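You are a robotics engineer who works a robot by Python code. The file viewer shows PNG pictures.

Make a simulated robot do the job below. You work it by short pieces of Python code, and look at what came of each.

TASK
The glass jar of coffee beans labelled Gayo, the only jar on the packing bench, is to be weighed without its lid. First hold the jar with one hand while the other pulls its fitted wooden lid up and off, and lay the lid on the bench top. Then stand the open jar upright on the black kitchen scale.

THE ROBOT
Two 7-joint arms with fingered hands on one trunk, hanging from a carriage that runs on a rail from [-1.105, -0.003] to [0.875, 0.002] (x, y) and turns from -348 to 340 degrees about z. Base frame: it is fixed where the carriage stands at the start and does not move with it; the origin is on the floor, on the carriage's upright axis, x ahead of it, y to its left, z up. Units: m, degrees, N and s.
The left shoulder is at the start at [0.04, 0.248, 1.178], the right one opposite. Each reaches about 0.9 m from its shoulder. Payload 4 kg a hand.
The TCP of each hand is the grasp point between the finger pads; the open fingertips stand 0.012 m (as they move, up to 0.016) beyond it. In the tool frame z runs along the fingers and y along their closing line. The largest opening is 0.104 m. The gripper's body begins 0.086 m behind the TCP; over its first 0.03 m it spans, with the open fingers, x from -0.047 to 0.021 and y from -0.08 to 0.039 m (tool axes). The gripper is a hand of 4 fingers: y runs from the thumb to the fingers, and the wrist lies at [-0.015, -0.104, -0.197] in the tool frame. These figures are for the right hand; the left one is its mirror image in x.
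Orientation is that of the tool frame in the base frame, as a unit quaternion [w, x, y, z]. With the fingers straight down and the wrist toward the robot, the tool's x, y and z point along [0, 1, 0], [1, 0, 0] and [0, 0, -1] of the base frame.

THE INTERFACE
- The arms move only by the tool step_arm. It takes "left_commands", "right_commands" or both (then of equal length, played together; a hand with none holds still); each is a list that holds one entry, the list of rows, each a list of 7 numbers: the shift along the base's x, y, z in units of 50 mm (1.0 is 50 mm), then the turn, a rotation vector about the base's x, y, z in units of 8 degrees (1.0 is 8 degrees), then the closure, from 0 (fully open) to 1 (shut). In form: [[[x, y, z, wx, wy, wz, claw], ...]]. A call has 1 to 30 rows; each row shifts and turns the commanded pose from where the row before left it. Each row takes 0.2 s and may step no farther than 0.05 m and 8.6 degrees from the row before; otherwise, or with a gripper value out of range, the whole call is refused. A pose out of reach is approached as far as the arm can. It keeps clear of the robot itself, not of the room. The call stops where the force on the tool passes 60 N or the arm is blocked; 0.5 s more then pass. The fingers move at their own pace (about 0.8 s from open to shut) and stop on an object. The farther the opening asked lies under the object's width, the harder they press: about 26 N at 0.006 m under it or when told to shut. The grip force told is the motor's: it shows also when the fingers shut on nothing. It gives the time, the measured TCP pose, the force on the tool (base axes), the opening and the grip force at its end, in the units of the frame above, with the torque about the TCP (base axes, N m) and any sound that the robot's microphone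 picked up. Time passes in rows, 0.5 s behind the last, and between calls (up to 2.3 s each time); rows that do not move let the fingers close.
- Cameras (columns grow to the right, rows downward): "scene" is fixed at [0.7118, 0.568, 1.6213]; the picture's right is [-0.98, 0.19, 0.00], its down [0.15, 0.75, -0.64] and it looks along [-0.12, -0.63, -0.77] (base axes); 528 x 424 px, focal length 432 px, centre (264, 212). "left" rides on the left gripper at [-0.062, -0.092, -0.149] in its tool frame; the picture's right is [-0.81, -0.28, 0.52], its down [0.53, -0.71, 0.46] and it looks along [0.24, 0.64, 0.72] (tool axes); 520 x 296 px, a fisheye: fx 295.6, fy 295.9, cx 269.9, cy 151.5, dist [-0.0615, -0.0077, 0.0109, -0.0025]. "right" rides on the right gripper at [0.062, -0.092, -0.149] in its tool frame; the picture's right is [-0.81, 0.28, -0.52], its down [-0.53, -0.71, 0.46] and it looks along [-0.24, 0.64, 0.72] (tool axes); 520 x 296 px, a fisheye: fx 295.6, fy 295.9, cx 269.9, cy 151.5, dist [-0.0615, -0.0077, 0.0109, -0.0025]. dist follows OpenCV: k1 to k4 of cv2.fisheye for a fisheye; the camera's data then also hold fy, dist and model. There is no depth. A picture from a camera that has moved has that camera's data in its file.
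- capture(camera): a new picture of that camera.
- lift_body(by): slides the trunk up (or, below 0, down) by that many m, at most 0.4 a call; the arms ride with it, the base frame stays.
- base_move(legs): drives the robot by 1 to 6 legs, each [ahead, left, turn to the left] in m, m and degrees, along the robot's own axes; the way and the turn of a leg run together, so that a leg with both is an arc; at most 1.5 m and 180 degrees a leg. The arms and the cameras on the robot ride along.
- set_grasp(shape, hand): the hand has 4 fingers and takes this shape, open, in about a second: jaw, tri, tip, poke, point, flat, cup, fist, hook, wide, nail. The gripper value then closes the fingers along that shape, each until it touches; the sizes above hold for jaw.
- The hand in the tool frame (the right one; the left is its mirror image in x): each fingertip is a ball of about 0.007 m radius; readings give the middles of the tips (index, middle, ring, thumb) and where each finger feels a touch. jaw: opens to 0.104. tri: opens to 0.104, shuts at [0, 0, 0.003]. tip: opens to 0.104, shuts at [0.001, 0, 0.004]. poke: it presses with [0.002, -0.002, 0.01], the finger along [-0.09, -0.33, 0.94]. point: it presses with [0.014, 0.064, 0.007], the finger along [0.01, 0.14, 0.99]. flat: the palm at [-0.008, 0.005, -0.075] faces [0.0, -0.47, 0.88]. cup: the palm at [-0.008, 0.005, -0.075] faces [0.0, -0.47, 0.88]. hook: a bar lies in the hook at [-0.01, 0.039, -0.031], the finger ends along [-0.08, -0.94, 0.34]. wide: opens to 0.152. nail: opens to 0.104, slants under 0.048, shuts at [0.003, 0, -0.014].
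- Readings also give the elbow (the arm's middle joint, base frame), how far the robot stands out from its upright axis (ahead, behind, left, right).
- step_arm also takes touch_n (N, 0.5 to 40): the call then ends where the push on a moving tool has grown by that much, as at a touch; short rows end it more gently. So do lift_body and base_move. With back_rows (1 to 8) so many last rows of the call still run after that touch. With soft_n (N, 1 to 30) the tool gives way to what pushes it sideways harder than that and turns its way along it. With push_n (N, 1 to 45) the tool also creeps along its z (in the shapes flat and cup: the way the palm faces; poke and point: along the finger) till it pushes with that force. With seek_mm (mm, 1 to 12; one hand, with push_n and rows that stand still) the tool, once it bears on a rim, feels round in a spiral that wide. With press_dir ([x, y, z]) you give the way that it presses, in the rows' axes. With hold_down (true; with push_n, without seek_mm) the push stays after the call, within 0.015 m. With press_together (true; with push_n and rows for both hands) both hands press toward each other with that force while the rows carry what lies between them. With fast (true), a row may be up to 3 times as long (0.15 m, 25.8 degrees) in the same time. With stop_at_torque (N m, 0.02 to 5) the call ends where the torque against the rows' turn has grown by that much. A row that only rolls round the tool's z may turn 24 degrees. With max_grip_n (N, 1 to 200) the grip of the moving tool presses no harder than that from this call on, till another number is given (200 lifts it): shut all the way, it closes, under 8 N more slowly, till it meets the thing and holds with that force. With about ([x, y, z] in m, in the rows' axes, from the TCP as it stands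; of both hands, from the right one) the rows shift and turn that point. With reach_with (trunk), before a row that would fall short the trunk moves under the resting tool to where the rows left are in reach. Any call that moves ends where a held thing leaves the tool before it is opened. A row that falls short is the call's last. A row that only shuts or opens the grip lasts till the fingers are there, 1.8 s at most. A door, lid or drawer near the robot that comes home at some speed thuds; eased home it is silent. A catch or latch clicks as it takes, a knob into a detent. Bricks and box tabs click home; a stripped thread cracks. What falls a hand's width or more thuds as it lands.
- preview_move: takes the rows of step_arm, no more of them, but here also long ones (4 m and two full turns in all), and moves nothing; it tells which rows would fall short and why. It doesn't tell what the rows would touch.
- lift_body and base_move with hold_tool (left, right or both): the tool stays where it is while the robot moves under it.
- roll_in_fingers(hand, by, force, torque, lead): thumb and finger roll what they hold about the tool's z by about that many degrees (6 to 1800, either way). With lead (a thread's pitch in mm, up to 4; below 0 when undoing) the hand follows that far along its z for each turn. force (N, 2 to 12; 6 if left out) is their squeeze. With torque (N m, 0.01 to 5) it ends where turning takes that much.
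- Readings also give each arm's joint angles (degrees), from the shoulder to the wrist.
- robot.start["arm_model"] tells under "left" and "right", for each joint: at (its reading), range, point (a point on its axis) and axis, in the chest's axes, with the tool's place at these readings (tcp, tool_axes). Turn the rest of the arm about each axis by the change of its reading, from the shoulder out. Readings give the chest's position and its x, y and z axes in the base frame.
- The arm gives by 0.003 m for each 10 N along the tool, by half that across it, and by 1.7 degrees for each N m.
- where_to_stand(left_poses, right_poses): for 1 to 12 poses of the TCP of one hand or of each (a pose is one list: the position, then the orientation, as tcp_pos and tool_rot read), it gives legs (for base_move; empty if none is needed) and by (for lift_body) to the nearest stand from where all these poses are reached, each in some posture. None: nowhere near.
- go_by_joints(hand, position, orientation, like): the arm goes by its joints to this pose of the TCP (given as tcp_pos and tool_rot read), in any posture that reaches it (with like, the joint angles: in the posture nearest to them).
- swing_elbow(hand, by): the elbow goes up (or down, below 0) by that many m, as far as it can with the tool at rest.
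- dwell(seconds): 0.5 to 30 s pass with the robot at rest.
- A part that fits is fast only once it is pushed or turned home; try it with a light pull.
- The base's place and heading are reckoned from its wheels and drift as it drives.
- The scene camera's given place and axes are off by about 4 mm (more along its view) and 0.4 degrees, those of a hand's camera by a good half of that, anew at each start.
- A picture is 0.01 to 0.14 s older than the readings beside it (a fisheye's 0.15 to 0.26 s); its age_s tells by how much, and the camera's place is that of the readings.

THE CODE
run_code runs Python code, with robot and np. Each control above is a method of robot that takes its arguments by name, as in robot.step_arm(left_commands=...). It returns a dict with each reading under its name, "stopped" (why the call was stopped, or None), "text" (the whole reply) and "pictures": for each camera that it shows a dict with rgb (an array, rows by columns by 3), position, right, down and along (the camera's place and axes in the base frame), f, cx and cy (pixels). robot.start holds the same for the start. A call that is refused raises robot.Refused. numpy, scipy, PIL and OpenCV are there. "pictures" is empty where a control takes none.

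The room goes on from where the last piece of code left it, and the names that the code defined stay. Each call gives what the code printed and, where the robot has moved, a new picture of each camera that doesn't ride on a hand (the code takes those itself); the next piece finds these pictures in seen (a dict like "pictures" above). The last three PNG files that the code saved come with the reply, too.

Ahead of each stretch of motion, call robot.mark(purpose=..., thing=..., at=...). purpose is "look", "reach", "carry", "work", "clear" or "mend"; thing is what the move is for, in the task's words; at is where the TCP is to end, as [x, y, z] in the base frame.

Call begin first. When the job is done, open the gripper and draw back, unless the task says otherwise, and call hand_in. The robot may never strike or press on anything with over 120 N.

Request:
begin()

```text
The code runs in /workdir/runs/start0.
clock: 0.0
left_tcp_pos: [0.532, 0.1385, 1.1418]
left_tool_rot: [-0.001, 0.707, 0.707, 0.0]
left_ft_force: [0.3, -0.8, -0.4]
left_ft_torque: [0.02, -0.03, 0.02]
left_grip_width: 0.104
left_finger_force: 0.0
left_shape: jaw
left_fingertips: [[-0.0058, 0.0581, 0.0031], [0.0108, 0.0584, 0.0043], [0.0281, 0.0596, 0.0005], [-0.0001, -0.0594, 0.0021]]
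left_joint angles: [69.4, 29.0, -38.9, 111.9, 46.3, -115.2, 49.7]
left_elbow: [0.3268, 0.3878, 1.096]
right_tcp_pos: [0.5487, -0.2275, 1.0825]
right_tool_rot: [0.0, 0.707, 0.707, 0.0]
right_ft_force: [-0.8, 0.5, -0.3]
right_ft_torque: [0.03, 0.02, -0.01]
right_grip_width: 0.1037
right_finger_force: 0.0
right_shape: jaw
right_fingertips: [[0.0062, 0.0583, 0.0026], [-0.0112, 0.0589, 0.0034], [-0.0286, 0.0587, 0.0002], [0.0005, -0.0586, 0.002]]
right_joint angles: [47.5, 25.1, -16.5, 114.6, 29.9, -115.0, 26.9]
right_elbow: [0.281, -0.3763, 0.9996]
trunk travel left (down, up): [-0.3, 0.463]
robot x, y, heading: [-0.0005, 0.0021, -0.2]
stands out: [0.625, 0.094, 0.467, 0.452]
chest position: [-0.0009, 0.0001, 1.1787]
chest axes: [[1.0, 0.0, 0.0], [0.0, 1.0, 0.0], [0.0, 0.0, 1.0]]
at 0 s; pictures: scene
```

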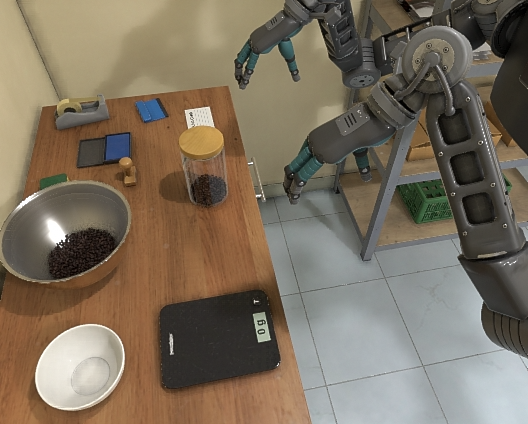

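```python
from PIL import Image
import cv2, json
print(robot.start.keys())
print(json.dumps(robot.start['arm_model'],default=str))
P={}
for c in ['scene','left','right']:
    r=robot.capture(camera=c)
    p=r['pictures'][c]; P[c]=p
    print(c,{k:v for k,v in p.items() if k!='rgb'})
    im=Image.fromarray(p['rgb']); im=im.resize((im.width*2,im.height*2),Image.LANCZOS); im.save(c+'0.png')
```

```text
dict_keys(['stopped', 'text', 'clock', 'left_tcp_pos', 'left_tool_rot', 'left_ft_force', 'left_ft_torque', 'left_grip_width', 'left_finger_force', 'left_shape', 'left_fingertips', 'left_joint angles', 'left_elbow', 'right_tcp_pos', 'right_tool_rot', 'right_ft_force', 'right_ft_torque', 'right_grip_width', 'right_finger_force', 'right_shape', 'right_fingertips', 'right_joint angles', 'right_elbow', 'trunk travel left (down, up)', 'robot x, y, heading', 'stands out', 'chest position', 'chest axes', 'pictures', 'arm_model'])
{"left": {"at": [69.44, 28.96, -38.87, 111.92, 46.34, -115.17, 49.68], "range": [[-66.0, 170.0], [-23.0, 147.0], [-147.0, 147.0], [2.0, 144.0], [-164.0, 164.0], [-115.0, 115.0], [-172.0, 172.0]], "point": [[0.04, 0.1765, 0.0], [0.04, 0.2483, 0.0], [0.1197, 0.2954, -0.0299], [0.323, 0.3885, -0.0806], [0.3766, 0.3184, -0.0043], [0.4272, 0.1534, 0.1611], [0.4603, 0.1534, 0.1171]], "axis": [[0.0, -1.0, 0.0], [0.3513, 0.0, 0.9363], [-0.8192, -0.4842, 0.3073], [0.1325, -0.6812, -0.72], [-0.2119, 0.6901, -0.692], [-0.609, -0.647, -0.4588], [-0.6017, -0.0001, 0.7987]], "slides": [false, false, false, false, false, false, false], "tcp": [0.5316, 0.1384, -0.0362], "tool_axes": [[-0.0001, 1.0, 0.0001], [1.0, 0.0001, -0.0001], [-0.0001, 0.0001, -1.0]]}, "right": {"at": [47.53, 25.07, -16.48, 114.64, 29.88, -115.03, 26.92], "range": [[-66.0, 170.0], [-23.0, 147.0], [-147.0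, 147.0], [2.0, 144.0], [-164.0, 164.0], [-115.0, 115.0], [-172.0, 172.0]], "point": [[0.04, -0.1765, 0.0], [0.04, -0.2483, 0.0], [0.105, -0.2895, -0.0595], [0.2794, -0.3779, -0.1792], [0.3515, -0.3403, -0.0955], [0.4448, -0.2422, 0.1015], [0.4779, -0.2422, 0.0576]], "axis": [[0.0, -1.0, 0.0], [-0.6752, 0.0, -0.7376], [0.6681, -0.4238, -0.6116], [-0.1083, -0.8686, 0.4836], [0.3905, 0.4102, 0.8242], [0.3615, -0.8917, 0.2725], [0.6018, 0.0, -0.7986]], "slides": [false, false, false, false, false, false, false], "tcp": [0.5493, -0.2272, -0.0958], "tool_axes": [[0.0, 1.0, 0.0], [1.0, 0.0, 0.0], [0.0, 0.0, -1.0]]}}
scene {'position': array([0.7118, 0.568 , 1.6213]), 'right': array([-0.9813,  0.1926,  0.    ]), 'down': array([ 0.1481,  0.7542, -0.6397]), 'along': array([-0.1232, -0.6277, -0.7686]), 'f': 432.2, 'cx': 264.0, 'cy': 212.0, 'age_s': 0.104}
left {'position': array([0.441 , 0.0765, 1.2898]), 'right': array([-0.2731, -0.8111, -0.5173]), 'down': array([-0.7144,  0.5312, -0.4557]), 'along': array([ 0.6444,  0.2451, -0.7243]), 'f': 295.6, 'cx': 269.9, 'cy': 151.5, 'fy': 295.9, 'dist': array([-0.0615, -0.0077,  0.0109, -0.0025]), 'model': 'fisheye', 'age_s': 0.175}
right {'position': array([ 0.4568, -0.165 ,  1.2317]), 'right': array([ 0.2755, -0.8099,  0.5178]), 'down': array([-0.7134, -0.5334, -0.4546]), 'along': array([ 0.6444, -0.2442, -0.7246]), 'f': 295.6, 'cx': 269.9, 'cy': 151.5, 'fy': 295.9, 'dist': array([-0.0615, -0.0077,  0.0109, -0.0025]), 'model': 'fisheye', 'age_s': 0.255}
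at 0 s; pictures: scene0.png, left0.png, right0.png
```

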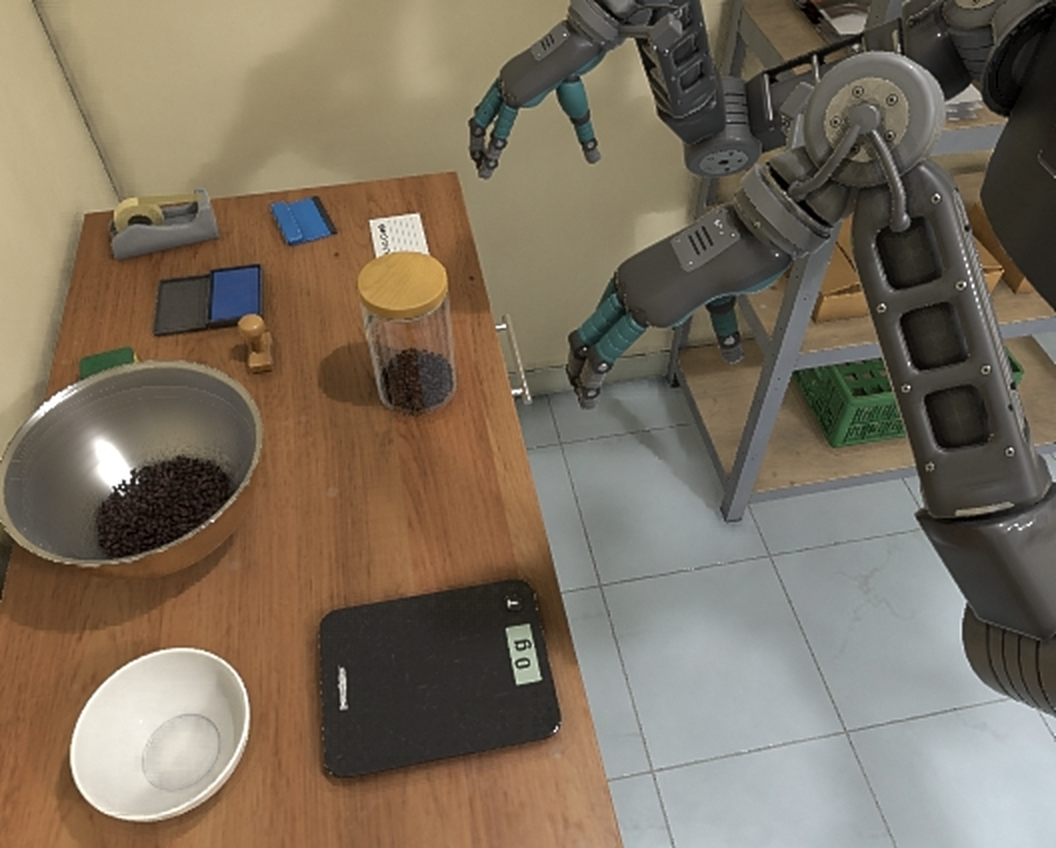

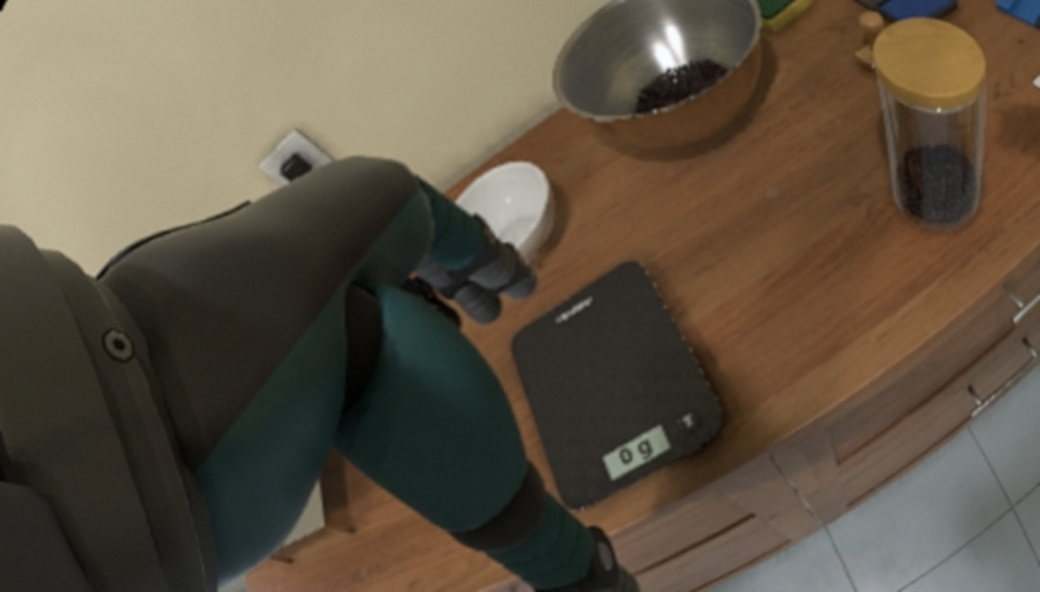

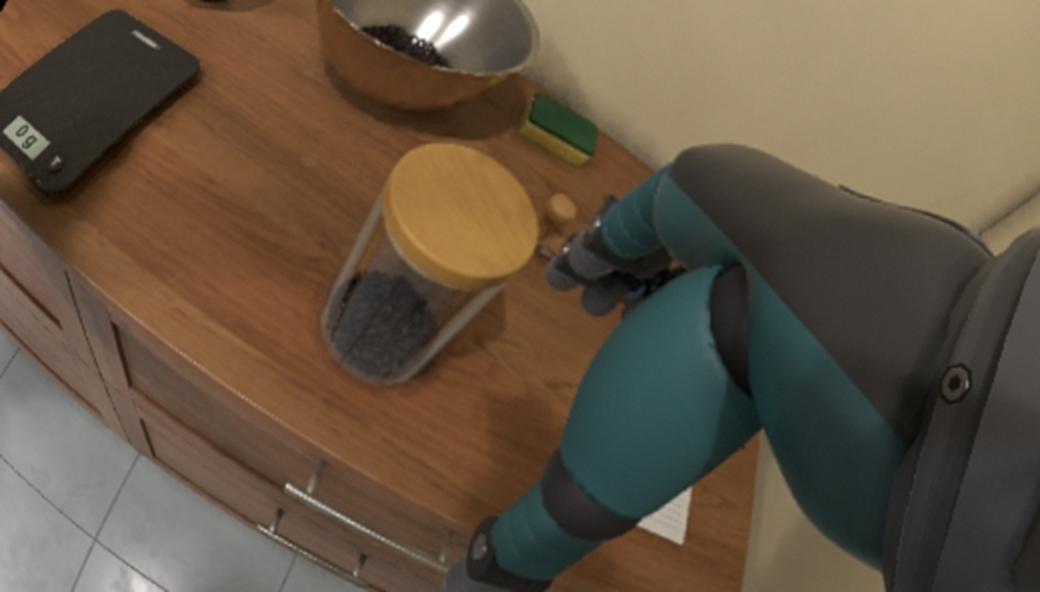

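```python
def ray(p,u,v):
    if 'dist' in p and p.get('model')=='fisheye':
        K=np.array([[p['f'],0,p['cx']],[0,p['fy'],p['cy']],[0,0,1]])
        x,y=cv2.fisheye.undistortPoints(np.array([[[u,v]]],float),K,np.array(p['dist'],float))[0,0]
    else:
        x=(u-p['cx'])/p['f']; y=(v-p['cy'])/p['f']
    d=x*np.array(p['right'])+y*np.array(p['down'])+np.array(p['along'])
    return np.array(p['position']),d/np.linalg.norm(d)
def proj(p,X):
    X=np.atleast_2d(X)-np.array(p['position'])
    c=np.stack([X@p['right'],X@p['down'],X@p['along']],1)
    if p.get('model')=='fisheye':
        r=np.hypot(c[:,0],c[:,1]); th=np.arctan2(r,c[:,2]); k=p['dist']
        td=th*(1+k[0]*th**2+k[1]*th**4+k[2]*th**6+k[3]*th**8)
        return np.stack([p['cx']+p['f']*td*c[:,0]/r,p['cy']+p['fy']*td*c[:,1]/r],1)
    return np.stack([p['cx']+p['f']*c[:,0]/c[:,2],p['cy']+p['f']*c[:,1]/c[:,2]],1)
def tri(obs):
    A=np.zeros((3,3));b=np.zeros(3);rs=[]
    for p,u,v in obs:
        o,d=ray(p,u,v);M=np.eye(3)-np.outer(d,d);A+=M;b+=M@o;rs.append((o,M))
    X=np.linalg.solve(A,b)
    return X,[round(float(np.linalg.norm(M@(X-o))),4) for o,M in rs]
def onz(p,u,v,z):
    o,d=ray(p,u,v);return o+d*(z-o[2])/d[2]
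from PIL import ImageDraw
def crop(p,x0,y0,x1,y1,s,name,pts=None,grid=10):
    im=Image.fromarray(p['rgb']).crop((x0,y0,x1,y1)).resize(((x1-x0)*s,(y1-y0)*s),Image.BICUBIC)
    d=ImageDraw.Draw(im)
    if grid:
        for x in range((x0//grid+1)*grid,x1,grid):
            X=(x-x0+.5)*s; d.line([X,0,X,8],fill='white'); d.text((X+2,8),str(x),fill='white')
        for y in range((y0//grid+1)*grid,y1,grid):
            Y=(y-y0+.5)*s; d.line([0,Y,8,Y],fill='white'); d.text((10,Y-5),str(y),fill='white')
    if pts is not None:
        for u,v in proj(p,pts):
            X=(u-x0+.5)*s;Y=(v-y0+.5)*s; d.ellipse([X-1,Y-1,X+1,Y+1],fill='cyan')
    im.save(name)
crop(P['scene'],160,110,250,220,9,'a.png')
crop(P['left'],420,0,510,125,8,'b.png')
crop(P['right'],150,60,280,200,7,'c.png')
```

```text
at 0 s; pictures: a.png, b.png, c.png
```

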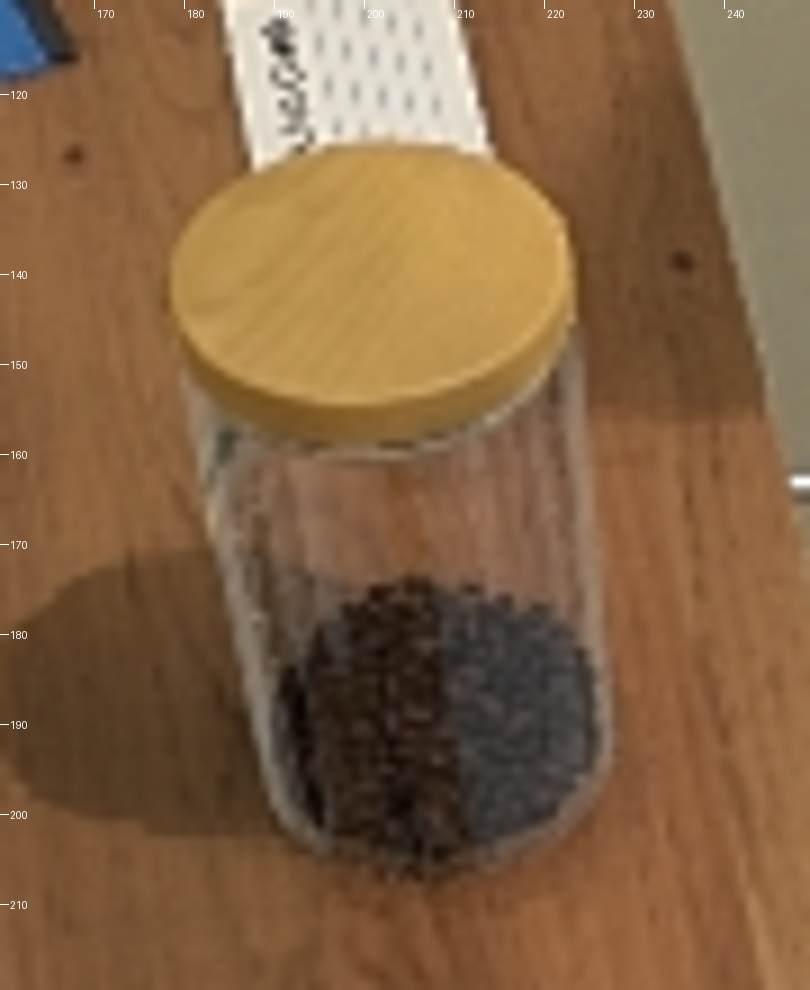

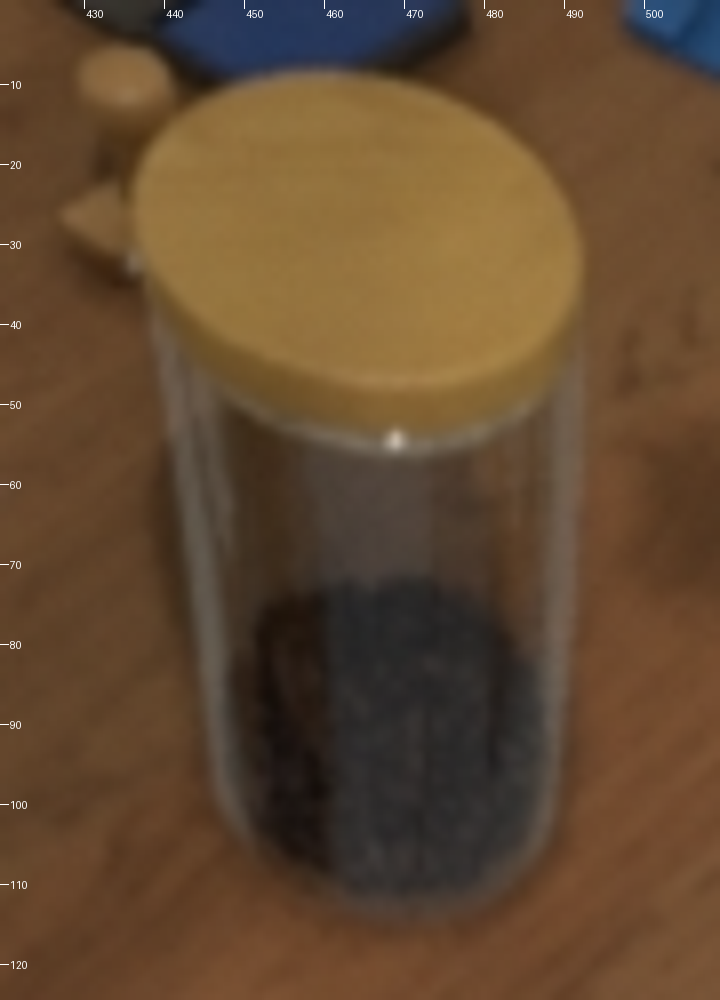

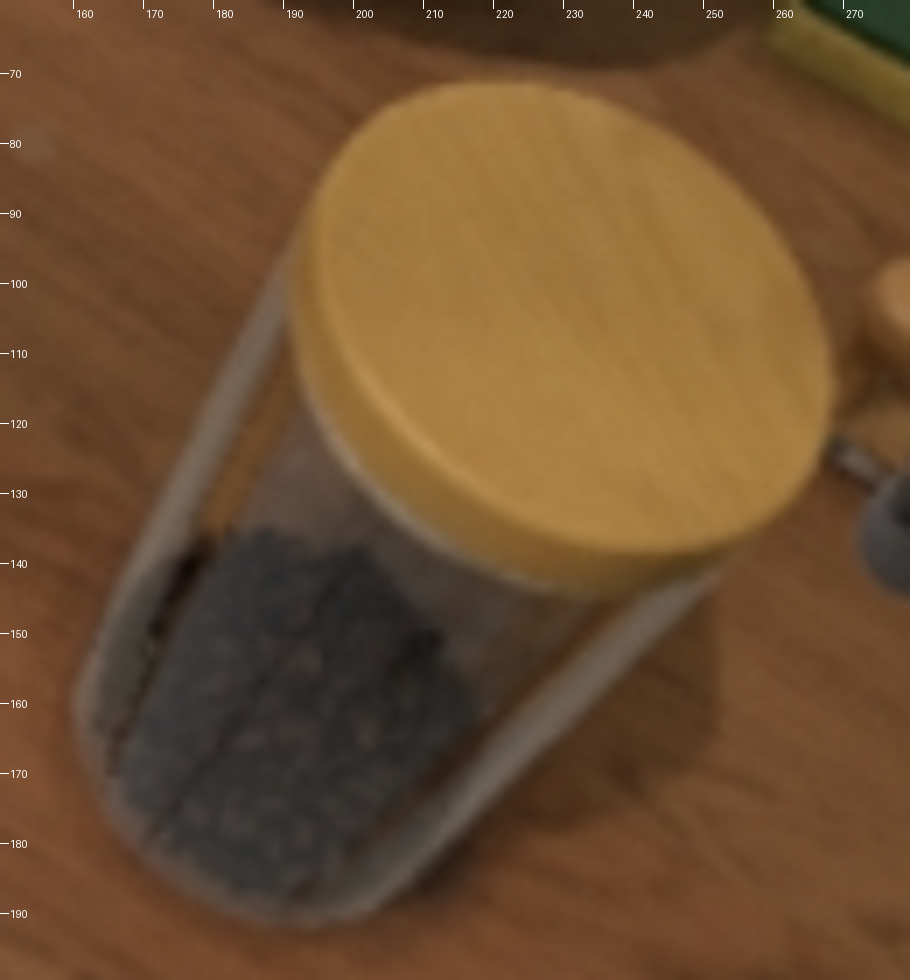

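```python
from scipy.optimize import least_squares
def cv(pts,x0,y0,s): return [(x0+u/s-.5,y0+v/s-.5) for u,v in pts]
E={'scene':cv([(171,285),(195,220),(260,170),(385,141),(490,158),(555,210),(572,260),(545,325),(470,380),(350,405),(250,388),(190,340)],160,110,9),
'left':cv([(134,205),(160,135),(230,85),(325,68),(440,95),(530,160),(582,255),(560,325),(490,372),(400,387),(290,370),(190,305)],420,0,8),
'right':cv([(315,240),(335,170),(400,108),(510,81),(620,108),(740,195),(810,295),(833,385),(805,475),(740,532),(650,552),(540,530),(420,450),(345,350)],150,60,7)}
def res(q,cams):
    out=[]
    for c in cams:
        for u,v in E[c]:
            X=onz(P[c],u,v,q[2]); out.append(np.hypot(X[0]-q[0],X[1]-q[1])-q[3])
    return np.array(out)
for cams in (['scene','left','right'],['left','right'],['scene','right'],['scene','left']):
    s=least_squares(res,[.7,-.2,1,.045],args=(cams,)); print(cams,s.x.round(4),np.abs(s.fun).max().round(4))
crop(P['scene'],145,275,295,400,7,'a.png')
crop(P['left'],245,120,375,265,7,'b.png')
crop(P['right'],0,0,115,110,8,'c.png')
```

```text
['scene', 'left', 'right'] [ 0.7074 -0.1824  0.9865  0.0488] 0.0036
['left', 'right'] [ 0.7094 -0.1828  0.9844  0.049 ] 0.002
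['scene', 'right'] [ 0.7074 -0.1828  0.987   0.0489] 0.0011
['scene', 'left'] [ 0.7071 -0.182   0.9867  0.049 ] 0.0035
at 0 s; pictures: a.png, b.png, c.png
```

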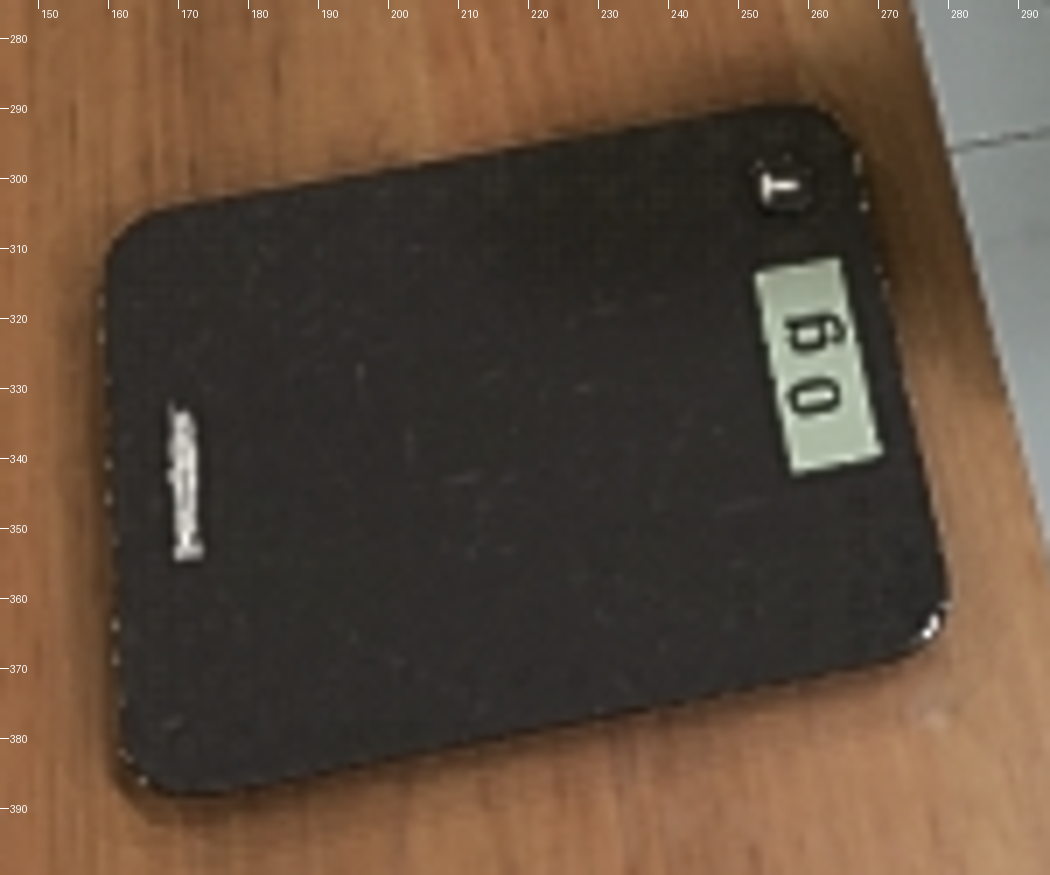

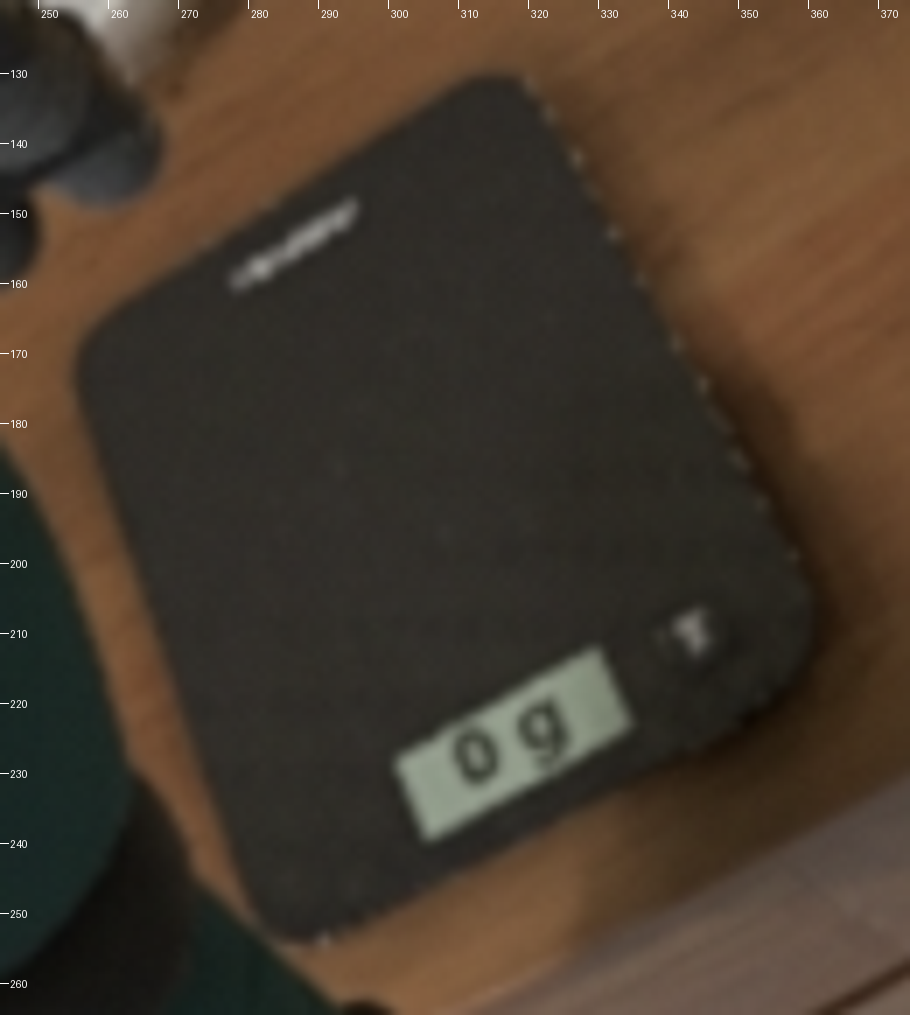

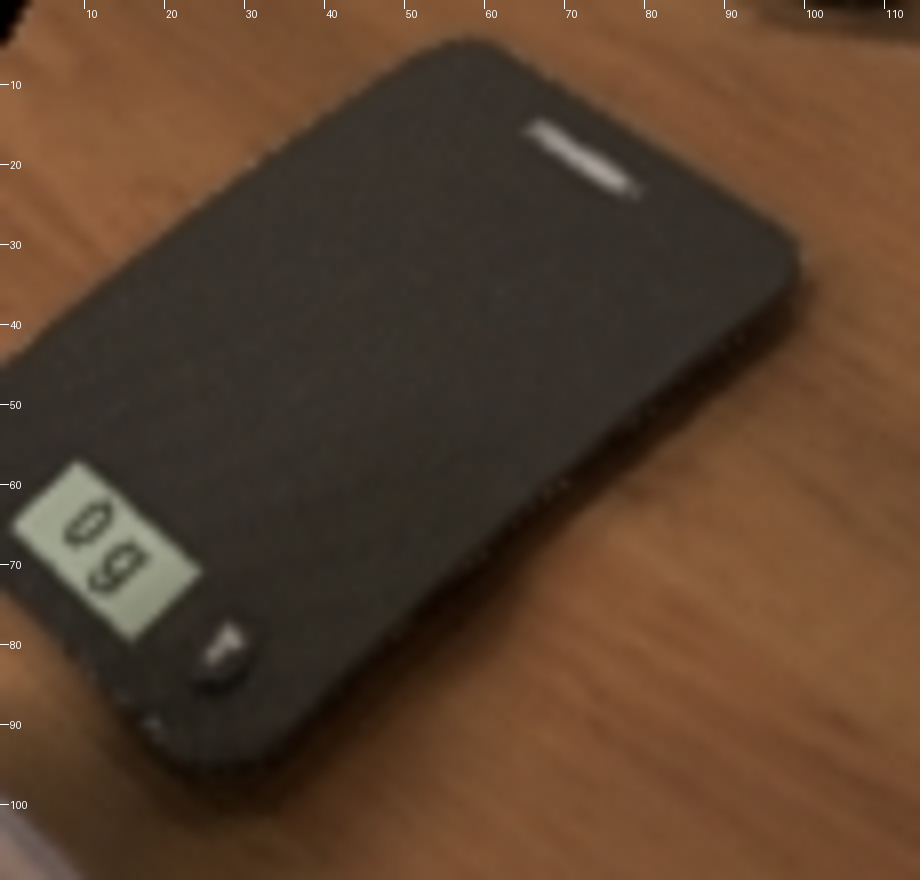

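```python
S=cv([(755,273),(838,257),(882,455),(792,474),(780,186),(186,485)],145,275,7)
L=cv([(599,646),(634,724),(428,842),(394,762),(692,632),(295,246)],245,120,7)
R=cv([(202,572),(133,640),(11,524),(78,461),(224,646),(584,158)],0,0,8)
for s,l,r in zip(S,L,R):
    X,e=tri([(P['scene'],*s),(P['left'],*l),(P['right'],*r)]);print(X.round(4),e, tri([(P['left'],*l),(P['right'],*r)])[0].round(4))
# base of jar
B={'scene':cv([(277,820),(330,862),(420,880),(520,852),(590,800),(612,750)],160,110,9),
'left':cv([(222,810),(270,870),(340,908),(420,920),(500,895),(550,835)],420,0,8),
'right':cv([(75,720),(100,800),(160,872),(240,915),(310,926),(380,905)],150,60,7)}
for c in B:
    def f(q): return [np.hypot(*(onz(P[c],u,v,q[0])[:2]-[.7078,-.1826]))-.046 for u,v in B[c]]
    s=least_squares(f,[.8]);print(c,s.x,s.fun.round(4))
```

```text
[0.6588 0.1717 0.8256] [0.0016, 0.0021, 0.0013] [0.6566 0.1684 0.8312]
[0.6348 0.1715 0.8258] [0.0018, 0.002, 0.001] [0.6334 0.1686 0.8306]
[0.6343 0.2322 0.8255] [0.0016, 0.002, 0.0014] [0.6326 0.2284 0.8308]
[0.6591 0.2329 0.8252] [0.0011, 0.0018, 0.0012] [0.6568 0.2293 0.8304]
[0.6474 0.1477 0.8285] [0.0017, 0.0014, 0.0008] [0.6467 0.1459 0.8315]
[0.8223 0.2037 0.8247] [0.0013, 0.0016, 0.0012] [0.8192 0.2009 0.8289]
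scene [0.8087231] [ 0.0039  0.002  -0.0001 -0.0026 -0.0001  0.002 ]
left [0.80869123] [ 0.0032  0.0009 -0.001  -0.001   0.0001  0.0015]
right [0.80822954] [ 0.0017 -0.0001 -0.0009 -0.0006  0.0007  0.0013]
at 0 s; pictures: none, as the robot has not moved
```

```python
def topmap(p,z,name,xr=(0.55,1.2),yr=(-0.7,0.5),s=800,circ=()):
    ys=np.arange(yr[1],yr[0],-1/s); xs=np.arange(xr[1],xr[0],-1/s)
    YY,XX=np.meshgrid(ys,xs)
    uv=proj(p,np.stack([XX.ravel(),YY.ravel(),np.full(XX.size,z)],1)).astype(np.float32)
    im=cv2.remap(p['rgb'],uv[:,0].reshape(XX.shape),uv[:,1].reshape(XX.shape),cv2.INTER_CUBIC)
    im=Image.fromarray(im);d=ImageDraw.Draw(im)
    for x in np.arange(np.ceil(xr[0]*10)/10,xr[1],.1):
        d.line([0,(xr[1]-x)*s,im.width,(xr[1]-x)*s],fill=(0,255,255),width=1); d.text((2,(xr[1]-x)*s),'%.1f'%x)
    for y in np.arange(np.ceil(yr[0]*10)/10,yr[1],.1):
        d.line([(yr[1]-y)*s,0,(yr[1]-y)*s,im.height],fill=(0,255,255),width=1); d.text(((yr[1]-y)*s+2,2),'%.1f'%y)
    for x,y,r in circ:
        d.ellipse([(yr[1]-y-r)*s,(xr[1]-x-r)*s,(yr[1]-y+r)*s,(xr[1]-x+r)*s],outline='red')
    im.save(name)
topmap(P['scene'],.807,'a.png',circ=[(.708,-.183,.048)])
topmap(P['right'],.807,'b.png',circ=[(.708,-.183,.048)])
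Lb={'scene':cv([(230,412),(300,438),(370,441),(440,428),(500,398)],160,110,9),
'left':cv([(240,392),(320,425),(420,437),(480,425),(530,398)],420,0,8),
'right':cv([(305,375),(360,462),(440,535),(520,578),(600,597)],150,60,7)}
for c in Lb:
    s0=least_squares(lambda q:[np.hypot(*(onz(P[c],u,v,.9865)[:2]-q[:2]))-q[2] for u,v in E[c]],[.7,-.18,.05]).x
    s=least_squares(lambda q:[np.hypot(*(onz(P[c],u,v,q[0])[:2]-s0[:2]))-s0[2] for u,v in Lb[c]],[.97]);print(c,s0.round(4),s.x,s.fun.round(4))
for u,v in cv([(105,255),(150,210),(790,100),(860,150),(950,600),(890,660),(190,797),(120,750)],145,275,7): print(onz(P['scene'],u,v,.826).round(3))
```

```text
scene [ 0.7075 -0.1837  0.0493] [0.97482064] [ 0.0012  0.001   0.0001 -0.0004 -0.0016]
left [ 0.7069 -0.1809  0.0486] [0.97366752] [-0.0001 -0.0001  0.0004  0.0001 -0.0004]
right [ 0.7079 -0.1827  0.0486] [0.97253004] [-0.0002 -0.0007 -0.0003  0.0005  0.001 ]
[0.84  0.132 0.826]
[0.827 0.12  0.826]
[0.638 0.12  0.826]
[0.621 0.141 0.826]
[0.624 0.277 0.826]
[0.643 0.289 0.826]
[0.825 0.289 0.826]
[0.842 0.274 0.826]
at 0 s; pictures: a.png, b.png
```

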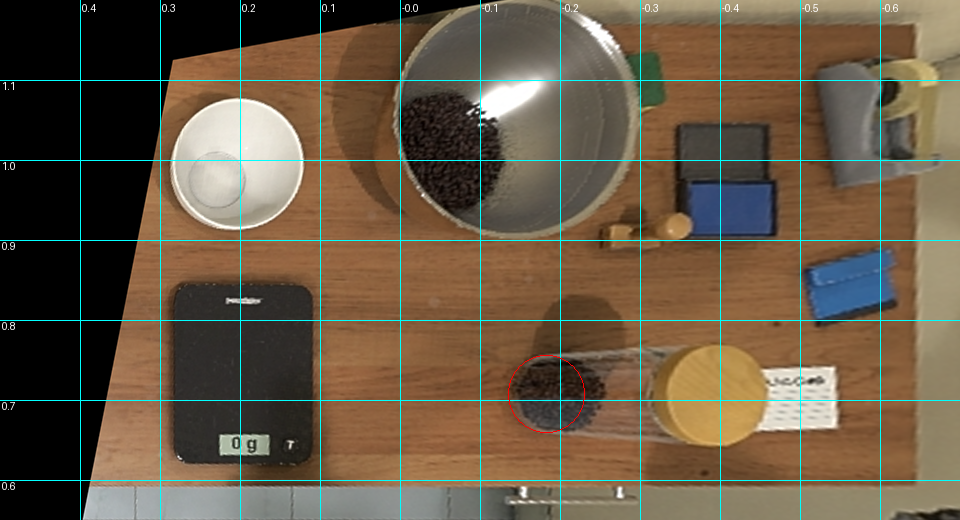

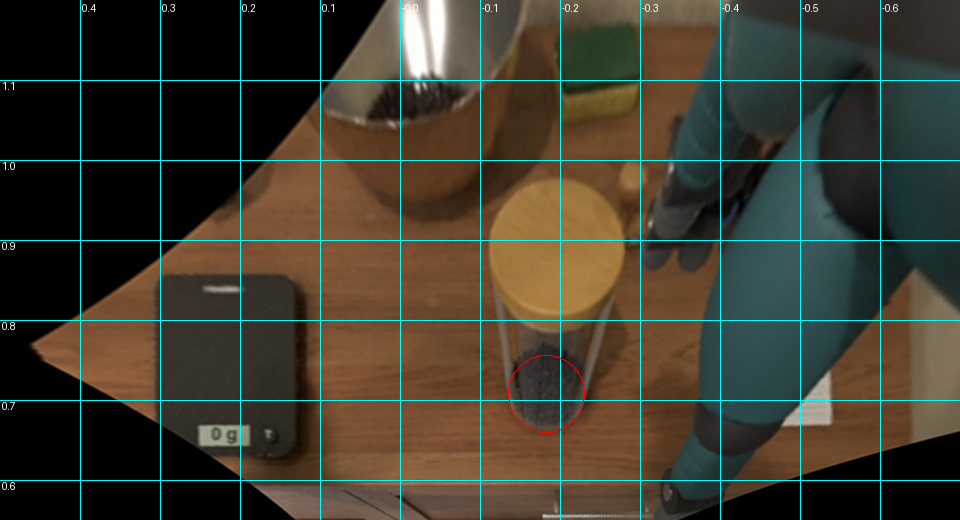

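```python
from scipy.spatial.transform import Rotation as Ro, Slerp
def q2R(q): return Ro.from_quat([q[1],q[2],q[3],q[0]])
def R2q(R):
    q=R.as_quat(); return [float(q[3]),float(q[0]),float(q[1]),float(q[2])]
def Rside(psi):
    a=np.radians(psi); z=np.array([np.cos(a),np.sin(a),0]); x=np.array([0,0,-1.]); return Ro.from_matrix(np.stack([x,np.cross(z,x),z],1))
def Rdown(psi):
    a=np.radians(psi); y=np.array([np.cos(a),np.sin(a),0]); z=np.array([0,0,-1.]); return Ro.from_matrix(np.stack([np.cross(y,z),y,z],1))
print('paper corner',onz(P['left'],517,41,.807), onz(P['right'],342,271,.807))
print('shelf post',onz(P['scene'],367,259,0),onz(P['scene'],338,192,0),'wall',onz(P['scene'],280,196,0))
AM=robot.start['arm_model']
def fk(h,q,chest=np.array([0,0,1.1787])):
    m=AM[h]; Rm=np.eye(3); t=np.zeros(3); pts=[]
    for i in range(7):
        p=np.array(m['point'][i]); a=np.array(m['axis'][i]); a=a/np.linalg.norm(a)
        pts.append(Rm@p+t+chest)
        Ri=Ro.from_rotvec(a*np.radians(q[i]-m['at'][i])).as_matrix()
        t=Rm@(p-Ri@p)+t; Rm=Rm@Ri
    return Rm@np.array(m['tcp'])+t+chest, Ro.from_matrix(Rm@np.array(m['tool_axes']).T), np.array(pts)
def ik(h,pos,R,q0,chest=np.array([0,0,1.1787])):
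    rg=np.array(AM[h]['range']); q0=np.clip(q0,rg[:,0]+.1,rg[:,1]-.1)
    def f(q):
        p,r,_=fk(h,q,chest); return np.r_[(p-pos)*1000,np.degrees((r*R.inv()).as_rotvec())*3,(q-q0)*.01]
    s=least_squares(f,q0,bounds=(rg[:,0],rg[:,1])); return s.x,np.linalg.norm(s.fun[:6])
J=np.array([.7077,-.1826])
for dz in (0,-.08):
  ch=np.array([0,0,1.1787+dz]); print('dz',dz)
  for psi in (-45,-60,-75):
    q,e=ik('left',np.r_[J,.9],Rside(psi),np.array(AM['left']['at']),ch); print('L jar',psi,q.round(0),round(e,1),fk('left',q,ch)[2][3].round(2))
    q,e=ik('left',np.r_[.742,.204,.92],Rside(psi+15),q,ch); print('L scale',psi+15,q.round(0),round(e,1),fk('left',q,ch)[2][3].round(2))
  for pos in ([*J,1.05],[*J,.98],[.71,-.34,.83]):
    q,e=ik('right',np.array(pos),Rdown(0),np.array(AM['right']['at']),ch); print('R',pos,q.round(0),round(e,1),fk('right',q,ch)[2][3].round(2))
r=robot.where_to_stand(left_poses=[[*J,.9,*R2q(Rside(-60))],[.742,.204,.92,*R2q(Rside(-45))]],right_poses=[[*J,1.05,*R2q(Rdown(0))],[.71,-.34,.83,*R2q(Rdown(0))]])
print(r['text'])
```

```text
paper corner [ 0.73900058 -0.41174148  0.807     ] [ 0.67325409 -0.54159834  0.807     ]
shelf post [ 0.05227763 -0.39875519  0.        ] [ 0.05786236 -0.81334287  0.        ] wall [ 3.52658427e-01 -8.43426386e-01  2.22044605e-16]
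dz 0
L jar -45 [ 31. -23. -31.  51. -83. -29. 172.] 15.9 [0.21 0.11 0.94]
L scale -30 [ 20.  12. -19.  81. -57. -25. 162.] 0.0 [0.18 0.3  0.89]
L jar -60 [ 30. -23. -21.  52. -90.  -6. 172.] 8.2 [0.21 0.11 0.94]
L scale -45 [ 25.  26. -29.  79. -49. -12. 172.] 0.0 [0.19 0.38 0.92]
L jar -75 [ 46.  -6. -55.  43.  48.  10.  77.] 0.0 [0.28 0.19 0.97]
L scale -60 [ 40.  39. -53.  71.  54.  10.  91.] 0.0 [0.23 0.43 0.99]
R [np.float64(0.7077), np.float64(-0.1826), 1.05] [ 62.  14. -26.  76.  22. -94.  21.] 0.0 [ 0.33 -0.31  1.05]
R [np.float64(0.7077), np.float64(-0.1826), 0.98] [ 54.  15. -27.  78.  20. -87.  22.] 0.0 [ 0.31 -0.32  1.02]
R [0.71, -0.34, 0.83] [ 41.  25. -18.  68.  27. -66.   7.] 0.0 [ 0.26 -0.38  0.97]
dz -0.08
L jar -45 [ 41. -14. -51.  58. -61. -42. 172.] 0.0 [0.26 0.15 0.88]
L scale -30 [ 31.  28. -36.  91. -37. -41. 162.] 0.0 [0.21 0.38 0.86]
L jar -60 [ 30. -23. -22.  62. -41. -11. 124.] 0.0 [0.21 0.11 0.86]
L scale -45 [ 26.  24. -22.  89.  -8. -19. 128.] 0.0 [0.2  0.37 0.84]
L jar -75 [ 38. -13. -29.  59.  49. -10.  50.] 0.0 [0.25 0.16 0.87]
L scale -60 [ 27.  19.  -9.  81.  70. -23.  44.] 0.0 [0.21 0.35 0.84]
R [np.float64(0.7077), np.float64(-0.1826), 1.05] [ 71.  12. -25.  72.  23. -99.  19.] 0.0 [ 0.35 -0.3   1.02]
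R [np.float64(0.7077), np.float64(-0.1826), 0.98] [ 63.  14. -26.  76.  22. -94.  21.] 0.0 [ 0.34 -0.31  0.98]
R [0.71, -0.34, 0.83] [ 46.  26. -17.  73.  28. -76.   7.] 0.0 [ 0.27 -0.38  0.91]
legs: [[0.0724, 0.0002, 0.0]]
by: -0.1
at 0 s; pictures: scene
```

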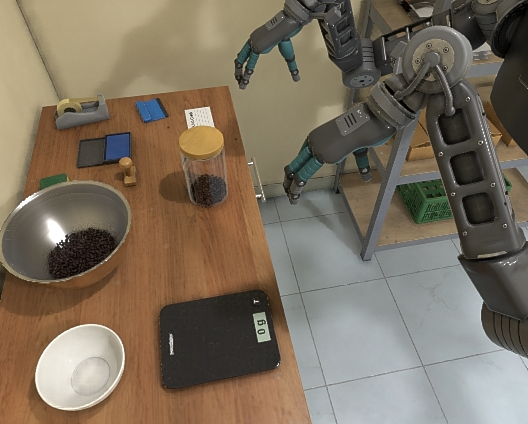

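```python
def ik_e(h,pos,R,q0,ch,q3):
    rg=np.array(AM[h]['range']); q0=np.clip(q0,rg[:,0]+.1,rg[:,1]-.1)
    def f(q):
        p,r,_=fk(h,q,ch); return np.r_[(p-pos)*1000,np.degrees((r*R.inv()).as_rotvec())*3,(q[2]-q3)]
    s=least_squares(f,q0,bounds=(rg[:,0],rg[:,1])); return s.x,np.linalg.norm(s.fun[:6])
for dx,dz in ((0,0),(0,-.1),(.08,-.1),(.1,0)):
  ch=np.array([dx,0,1.1787+dz]); print('dx,dz',dx,dz)
  for psi in (-40,-50,-60):
    for q3 in (-30,-45,-60):
      q,e=ik_e('left',np.r_[J,.905],Rside(psi),np.array([35,0,q3,60,0,-30,110.]),ch,q3); print('  L jar',psi,q.round(0),round(e,1),fk('left',q,ch)[2][3].round(2))
```

```text
dx,dz 0 0
  L jar -40 [ 33. -23. -34.  51. -81. -36. 172.] 18.5 [0.22 0.11 0.95]
  L jar -40 [ 35. -21. -40.  50. -74. -40. 172.] 19.4 [0.23 0.11 0.95]
  L jar -40 [ 39. -17. -50.  51. -63. -45. 172.] 22.7 [0.25 0.13 0.96]
  L jar -50 [ 31. -22. -29.  52. -84. -22. 172.] 11.3 [0.21 0.11 0.94]
  L jar -50 [ 35. -16. -41.  53. -71. -29. 172.] 13.6 [0.23 0.14 0.94]
  L jar -50 [ 39. -12. -51.  55. -59. -34. 172.] 17.7 [0.25 0.16 0.95]
  L jar -60 [ 32. -18. -29.  53. -81. -11. 172.] 7.4 [0.22 0.13 0.94]
  L jar -60 [ 36. -12. -41.  54. -67. -17. 172.] 10.4 [0.24 0.16 0.94]
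  L jar -60 [ 41.  -8. -52.  56. -56. -23. 172.] 15.0 [0.26 0.18 0.95]
dx,dz 0 -0.1
  L jar -40 [ 36. -23. -36.  59. -72. -40. 164.] 2.5 [0.23 0.1  0.86]
  L jar -40 [ 40. -19. -45.  58. -65. -46. 167.] 0.0 [0.25 0.12 0.86]
  L jar -40 [ 48. -13. -59.  59. -51. -54. 172.] 1.8 [0.28 0.15 0.88]
  L jar -50 [ 32. -22. -30.  64. -64. -27. 151.] 0.0 [0.22 0.11 0.84]
  L jar -50 [ 40. -13. -45.  64. -55. -36. 161.] 0.0 [0.25 0.15 0.85]
  L jar -50 [ 48.  -7. -60.  64. -46. -43. 171.] 0.0 [0.29 0.18 0.88]
  L jar -60 [ 34. -18. -30.  66. -40. -18. 132.] 0.0 [0.23 0.14 0.84]
  L jar -60 [ 41.  -9. -45.  66. -43. -25. 154.] 0.0 [0.26 0.18 0.85]
  L jar -60 [ 49.  -2. -60.  66. -41. -31. 169.] 0.0 [0.3  0.21 0.88]
dx,dz 0.08 -0.1
  L jar -40 [ 19. -23. -39.  78. -74. -42. 153.] 2.5 [0.24 0.1  0.81]
  L jar -40 [ 24. -19. -45.  78. -69. -49. 156.] 0.0 [0.26 0.12 0.81]
  L jar -40 [ 37.  -9. -60.  78. -55. -61. 165.] 0.0 [0.32 0.17 0.83]
  L jar -50 [ 16. -23. -33.  83. -62. -29. 138.] 0.8 [0.23 0.11 0.81]
  L jar -50 [ 25. -13. -45.  83. -56. -40. 150.] 0.0 [0.27 0.16 0.81]
  L jar -50 [ 37.  -3. -60.  83. -47. -51. 162.] 0.0 [0.33 0.2  0.83]
  L jar -60 [ 17. -20. -30.  85. -34. -21. 113.] 0.0 [0.23 0.12 0.8 ]
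  L jar -60 [ 27.  -7. -45.  85. -41. -31. 142.] 0.0 [0.29 0.19 0.8 ]
  L jar -60 [ 39.   2. -60.  85. -39. -40. 160.] 0.0 [0.34 0.23 0.84]
dx,dz 0.1 0
  L jar -40 [ 13. -23. -37.  70. -94. -38. 172.] 3.9 [0.23 0.1  0.9 ]
  L jar -40 [ 17. -18. -45.  70. -84. -44. 172.] 3.5 [0.25 0.13 0.9 ]
  L jar -40 [ 25. -12. -56.  71. -70. -54. 172.] 7.3 [0.29 0.16 0.9 ]
  L jar -50 [  9. -23. -31.  74. -94. -22. 169.] 0.2 [0.21 0.11 0.89]
  L jar -50 [ 18. -13. -45.  74. -78. -34. 171.] 0.0 [0.26 0.16 0.89]
  L jar -50 [ 26.  -6. -57.  75. -65. -44. 172.] 4.3 [0.3  0.19 0.9 ]
  L jar -60 [ 11. -19. -30.  76. -71. -11. 150.] 0.0 [0.22 0.13 0.89]
  L jar -60 [ 20.  -7. -45.  76. -68. -23. 166.] 0.0 [0.27 0.19 0.89]
  L jar -60 [ 29.  -0. -58.  77. -59. -33. 172.] 3.0 [0.31 0.22 0.9 ]
at 0 s; pictures: none, as the robot has not moved
```

```python
st=robot.start
for dz in (-.06,-.12):
  ch=np.array([0,0,1.1787+dz])
  for q3 in (-16,-30,-45,-60):
    q,e=ik_e('right',np.array(st['right_tcp_pos']),Rdown(0),np.array(AM['right']['at']),ch,q3); print(dz,q.round(0),round(e,1),fk('right',q,ch)[2][3].round(2))
ch=np.array([0,0,1.1787-.12])
for psi in (-55,-62,-70):
    for q3 in (-30,-45,-60):
      q,e=ik_e('left',np.r_[J,.905],Rside(psi),np.array([35,0,q3,60,0,-30,110.]),ch,q3); print('  L jar',psi,q.round(0),round(e,1),fk('left',q,ch)[2][3].round(2))
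for psi in (-20,-35,-50):
    for q3 in (-15,-30,-45):
      q,e=ik_e('left',np.r_[.742,.204,.925],Rside(psi),np.array([35,0,q3,60,0,-30,110.]),ch,q3); print('  L scale',psi,q.round(0),round(e,1),fk('left',q,ch)[2][3].round(2))
for pos in ([*J,1.08],[*J,1.04],[*J,.98],[.71,-.33,.83]):
    q,e=ik('right',np.array(pos),Rdown(0),np.array(AM['right']['at']),ch); print('R',np.round(pos,2),q.round(0),round(e,1),fk('right',q,ch)[2][3].round(2))
```

```text
-0.06 [  59.   32.  -22.  111.   42. -115.   34.] 4.0 [ 0.3  -0.41  1.  ]
-0.06 [  64.   38.  -30.  111.   49. -111.   39.] 0.0 [ 0.29 -0.44  1.03]
-0.06 [  75.   48.  -45.  111.   60. -102.   46.] 0.0 [ 0.27 -0.47  1.08]
-0.06 [ 87.  54. -60. 111.  67. -94.  50.] 0.0 [ 0.25 -0.49  1.12]
-0.12 [  71.   35.  -28.  106.   51. -115.   37.] 7.2 [ 0.31 -0.42  1.  ]
-0.12 [  74.   36.  -32.  105.   53. -115.   38.] 1.0 [ 0.31 -0.43  1.01]
-0.12 [  83.   45.  -45.  105.   63. -107.   44.] 0.0 [ 0.29 -0.46  1.05]
-0.12 [ 94.  50. -60. 105.  71. -99.  48.] 0.0 [ 0.27 -0.48  1.09]
  L jar -55 [ 34. -20. -30.  67. -48. -24. 138.] 0.0 [0.23 0.12 0.82]
  L jar -55 [ 41. -11. -45.  67. -45. -32. 154.] 0.0 [0.26 0.17 0.84]
  L jar -55 [ 50.  -4. -60.  67. -39. -39. 167.] 0.0 [0.3  0.2  0.86]
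  L jar -62 [ 35. -17. -30.  68. -28. -19. 122.] 0.0 [0.24 0.14 0.82]
  L jar -62 [ 42.  -8. -45.  68. -35. -24. 147.] 0.0 [0.27 0.18 0.84]
  L jar -62 [ 51.  -1. -60.  68. -35. -30. 165.] 0.0 [0.3  0.22 0.87]
  L jar -70 [ 38. -14. -30.  66.   5. -15.  94.] 0.0 [0.25 0.16 0.83]
  L jar -70 [ 44.  -5. -45.  66. -16. -16. 132.] 0.0 [0.28 0.2  0.84]
  L jar -70 [ 53.   2. -60.  66. -28. -20. 161.] 0.0 [0.31 0.23 0.87]
  L scale -20 [ 25.   4. -15.  93. -45. -42. 138.] 0.0 [0.21 0.26 0.78]
  L scale -20 [ 32.  19. -30.  93. -40. -52. 153.] 0.0 [0.23 0.34 0.81]
  L scale -20 [ 40.  29. -45.  93. -34. -60. 164.] 0.0 [0.25 0.39 0.85]
  L scale -35 [ 25.  14. -15.  95. -18. -32. 125.] 0.0 [0.2  0.32 0.79]
  L scale -35 [ 31.  28. -30.  95. -24. -37. 148.] 0.0 [0.22 0.39 0.82]
  L scale -35 [ 40.  38. -45.  95. -25. -41. 164.] 0.0 [0.23 0.43 0.87]
  L scale -50 [ 28.  22. -15.  91.  22. -22.  96.] 0.0 [0.21 0.36 0.8 ]
  L scale -50 [ 33.  34. -30.  91.   3. -19. 130.] 0.0 [0.21 0.42 0.84]
  L scale -50 [ 42.  43. -45.  91. -14. -20. 160.] 0.0 [0.22 0.45 0.88]
R [ 0.71 -0.18  1.08] [  81.   10.  -25.   64.   24. -102.   18.] 0.0 [ 0.36 -0.29  1.04]
R [ 0.71 -0.18  1.04] [  75.   11.  -25.   69.   24. -101.   19.] 0.0 [ 0.36 -0.3   1.  ]
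R [ 0.71 -0.18  0.98] [ 67.  13. -25.  74.  23. -97.  20.] 0.0 [ 0.35 -0.31  0.96]
R [ 0.71 -0.33  0.83] [ 49.  26. -17.  75.  28. -81.   8.] 0.0 [ 0.28 -0.38  0.89]
at 0 s; pictures: none, as the robot has not moved
```

```python
np.set_printoptions(suppress=True,precision=4)
cur=dict(robot.start)
def upd(r,show=True):
    cur.update({k:v for k,v in r.items() if k!='pictures'})
    if show: print(r['text'])
    return r
def pose(h): return np.array(cur[h+'_tcp_pos'],float),q2R(cur[h+'_tool_rot'])
def ease(n):
    t=np.linspace(0,1,n+1); return 0.35*t+0.65*(3*t**2-2*t**3)
def rows_from(ps,Rs,cs):
    out=[]
    for i in range(1,len(ps)):
        d=(ps[i]-ps[i-1])/.05; w=np.degrees((Rs[i]*Rs[i-1].inv()).as_rotvec())/8
        out.append([*map(float,d),*map(float,w),float(cs[i])])
    return out
def bez(pts,s):
    pts=[np.array(p,float) for p in pts]
    while len(pts)>1: pts=[a*(1-s)+b*s for a,b in zip(pts[:-1],pts[1:])]
    return pts[0]
def path(p0,R0,p1,R1,n,c0,c1=None,via=()):
    c1=c0 if c1 is None else c1
    s=ease(n); sl=Slerp([0,1],Ro.concatenate([R0,R1]))
    return rows_from([bez([p0,*via,p1],x) for x in s],[sl(min(x,1)) for x in s],[c0+(c1-c0)*x for x in s])
def go(h,p1,R1,n,c0,c1=None,via=()):
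    p0,R0=pose(h); return path(p0,R0,np.array(p1,float),R0 if R1 is None else R1,n,c0,c1,via)
DZ=.11; PSI=-57
RL=Rside(PSI); zL=RL.as_matrix()[:,2]
preL=np.r_[J,.905]-.085*zL
rowsL=go('left',preL+[0,0,DZ],RL,17,0,0)
rowsR=go('right',[J[0],J[1]+.005,1.02+DZ],Rdown(0),17,0,0)
print(np.abs(np.array(rowsL)[:,3:6]).max(),np.linalg.norm(np.array(rowsL)[:,3:6],axis=1).max())
print(robot.preview_move(left_commands=[rowsL],right_commands=[rowsR])['text'])
g=np.r_[J,.905+DZ]+.008*zL
ext=path(preL+[0,0,DZ],RL,g,RL,3,0)+path(g,RL,g+[0,0,.05],RL,1,0)+path(g+[0,0,.05],RL,np.array([.742,.204,.955+DZ]),Rside(-35),8,0)
print(robot.preview_move(left_commands=[rowsL+ext])['text'])
```

```text
0.8502285530696734 0.9220761038720409
every row is in reach
left fingertips at the last pose, as now bent (base frame): [[0.711, -0.083, 1.021], [0.713, -0.083, 1.004], [0.711, -0.079, 0.987], [0.613, -0.146, 1.015]]
right fingertips at the last pose, as now bent (base frame): [[0.766, -0.171, 1.127], [0.767, -0.188, 1.126], [0.767, -0.205, 1.13], [0.649, -0.177, 1.128]]
every row is in reach
left fingertips at the last pose, as now bent (base frame): [[0.777, 0.25, 1.071], [0.779, 0.25, 1.054], [0.776, 0.253, 1.037], [0.709, 0.154, 1.065]]
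at 0 s; pictures: scene
```

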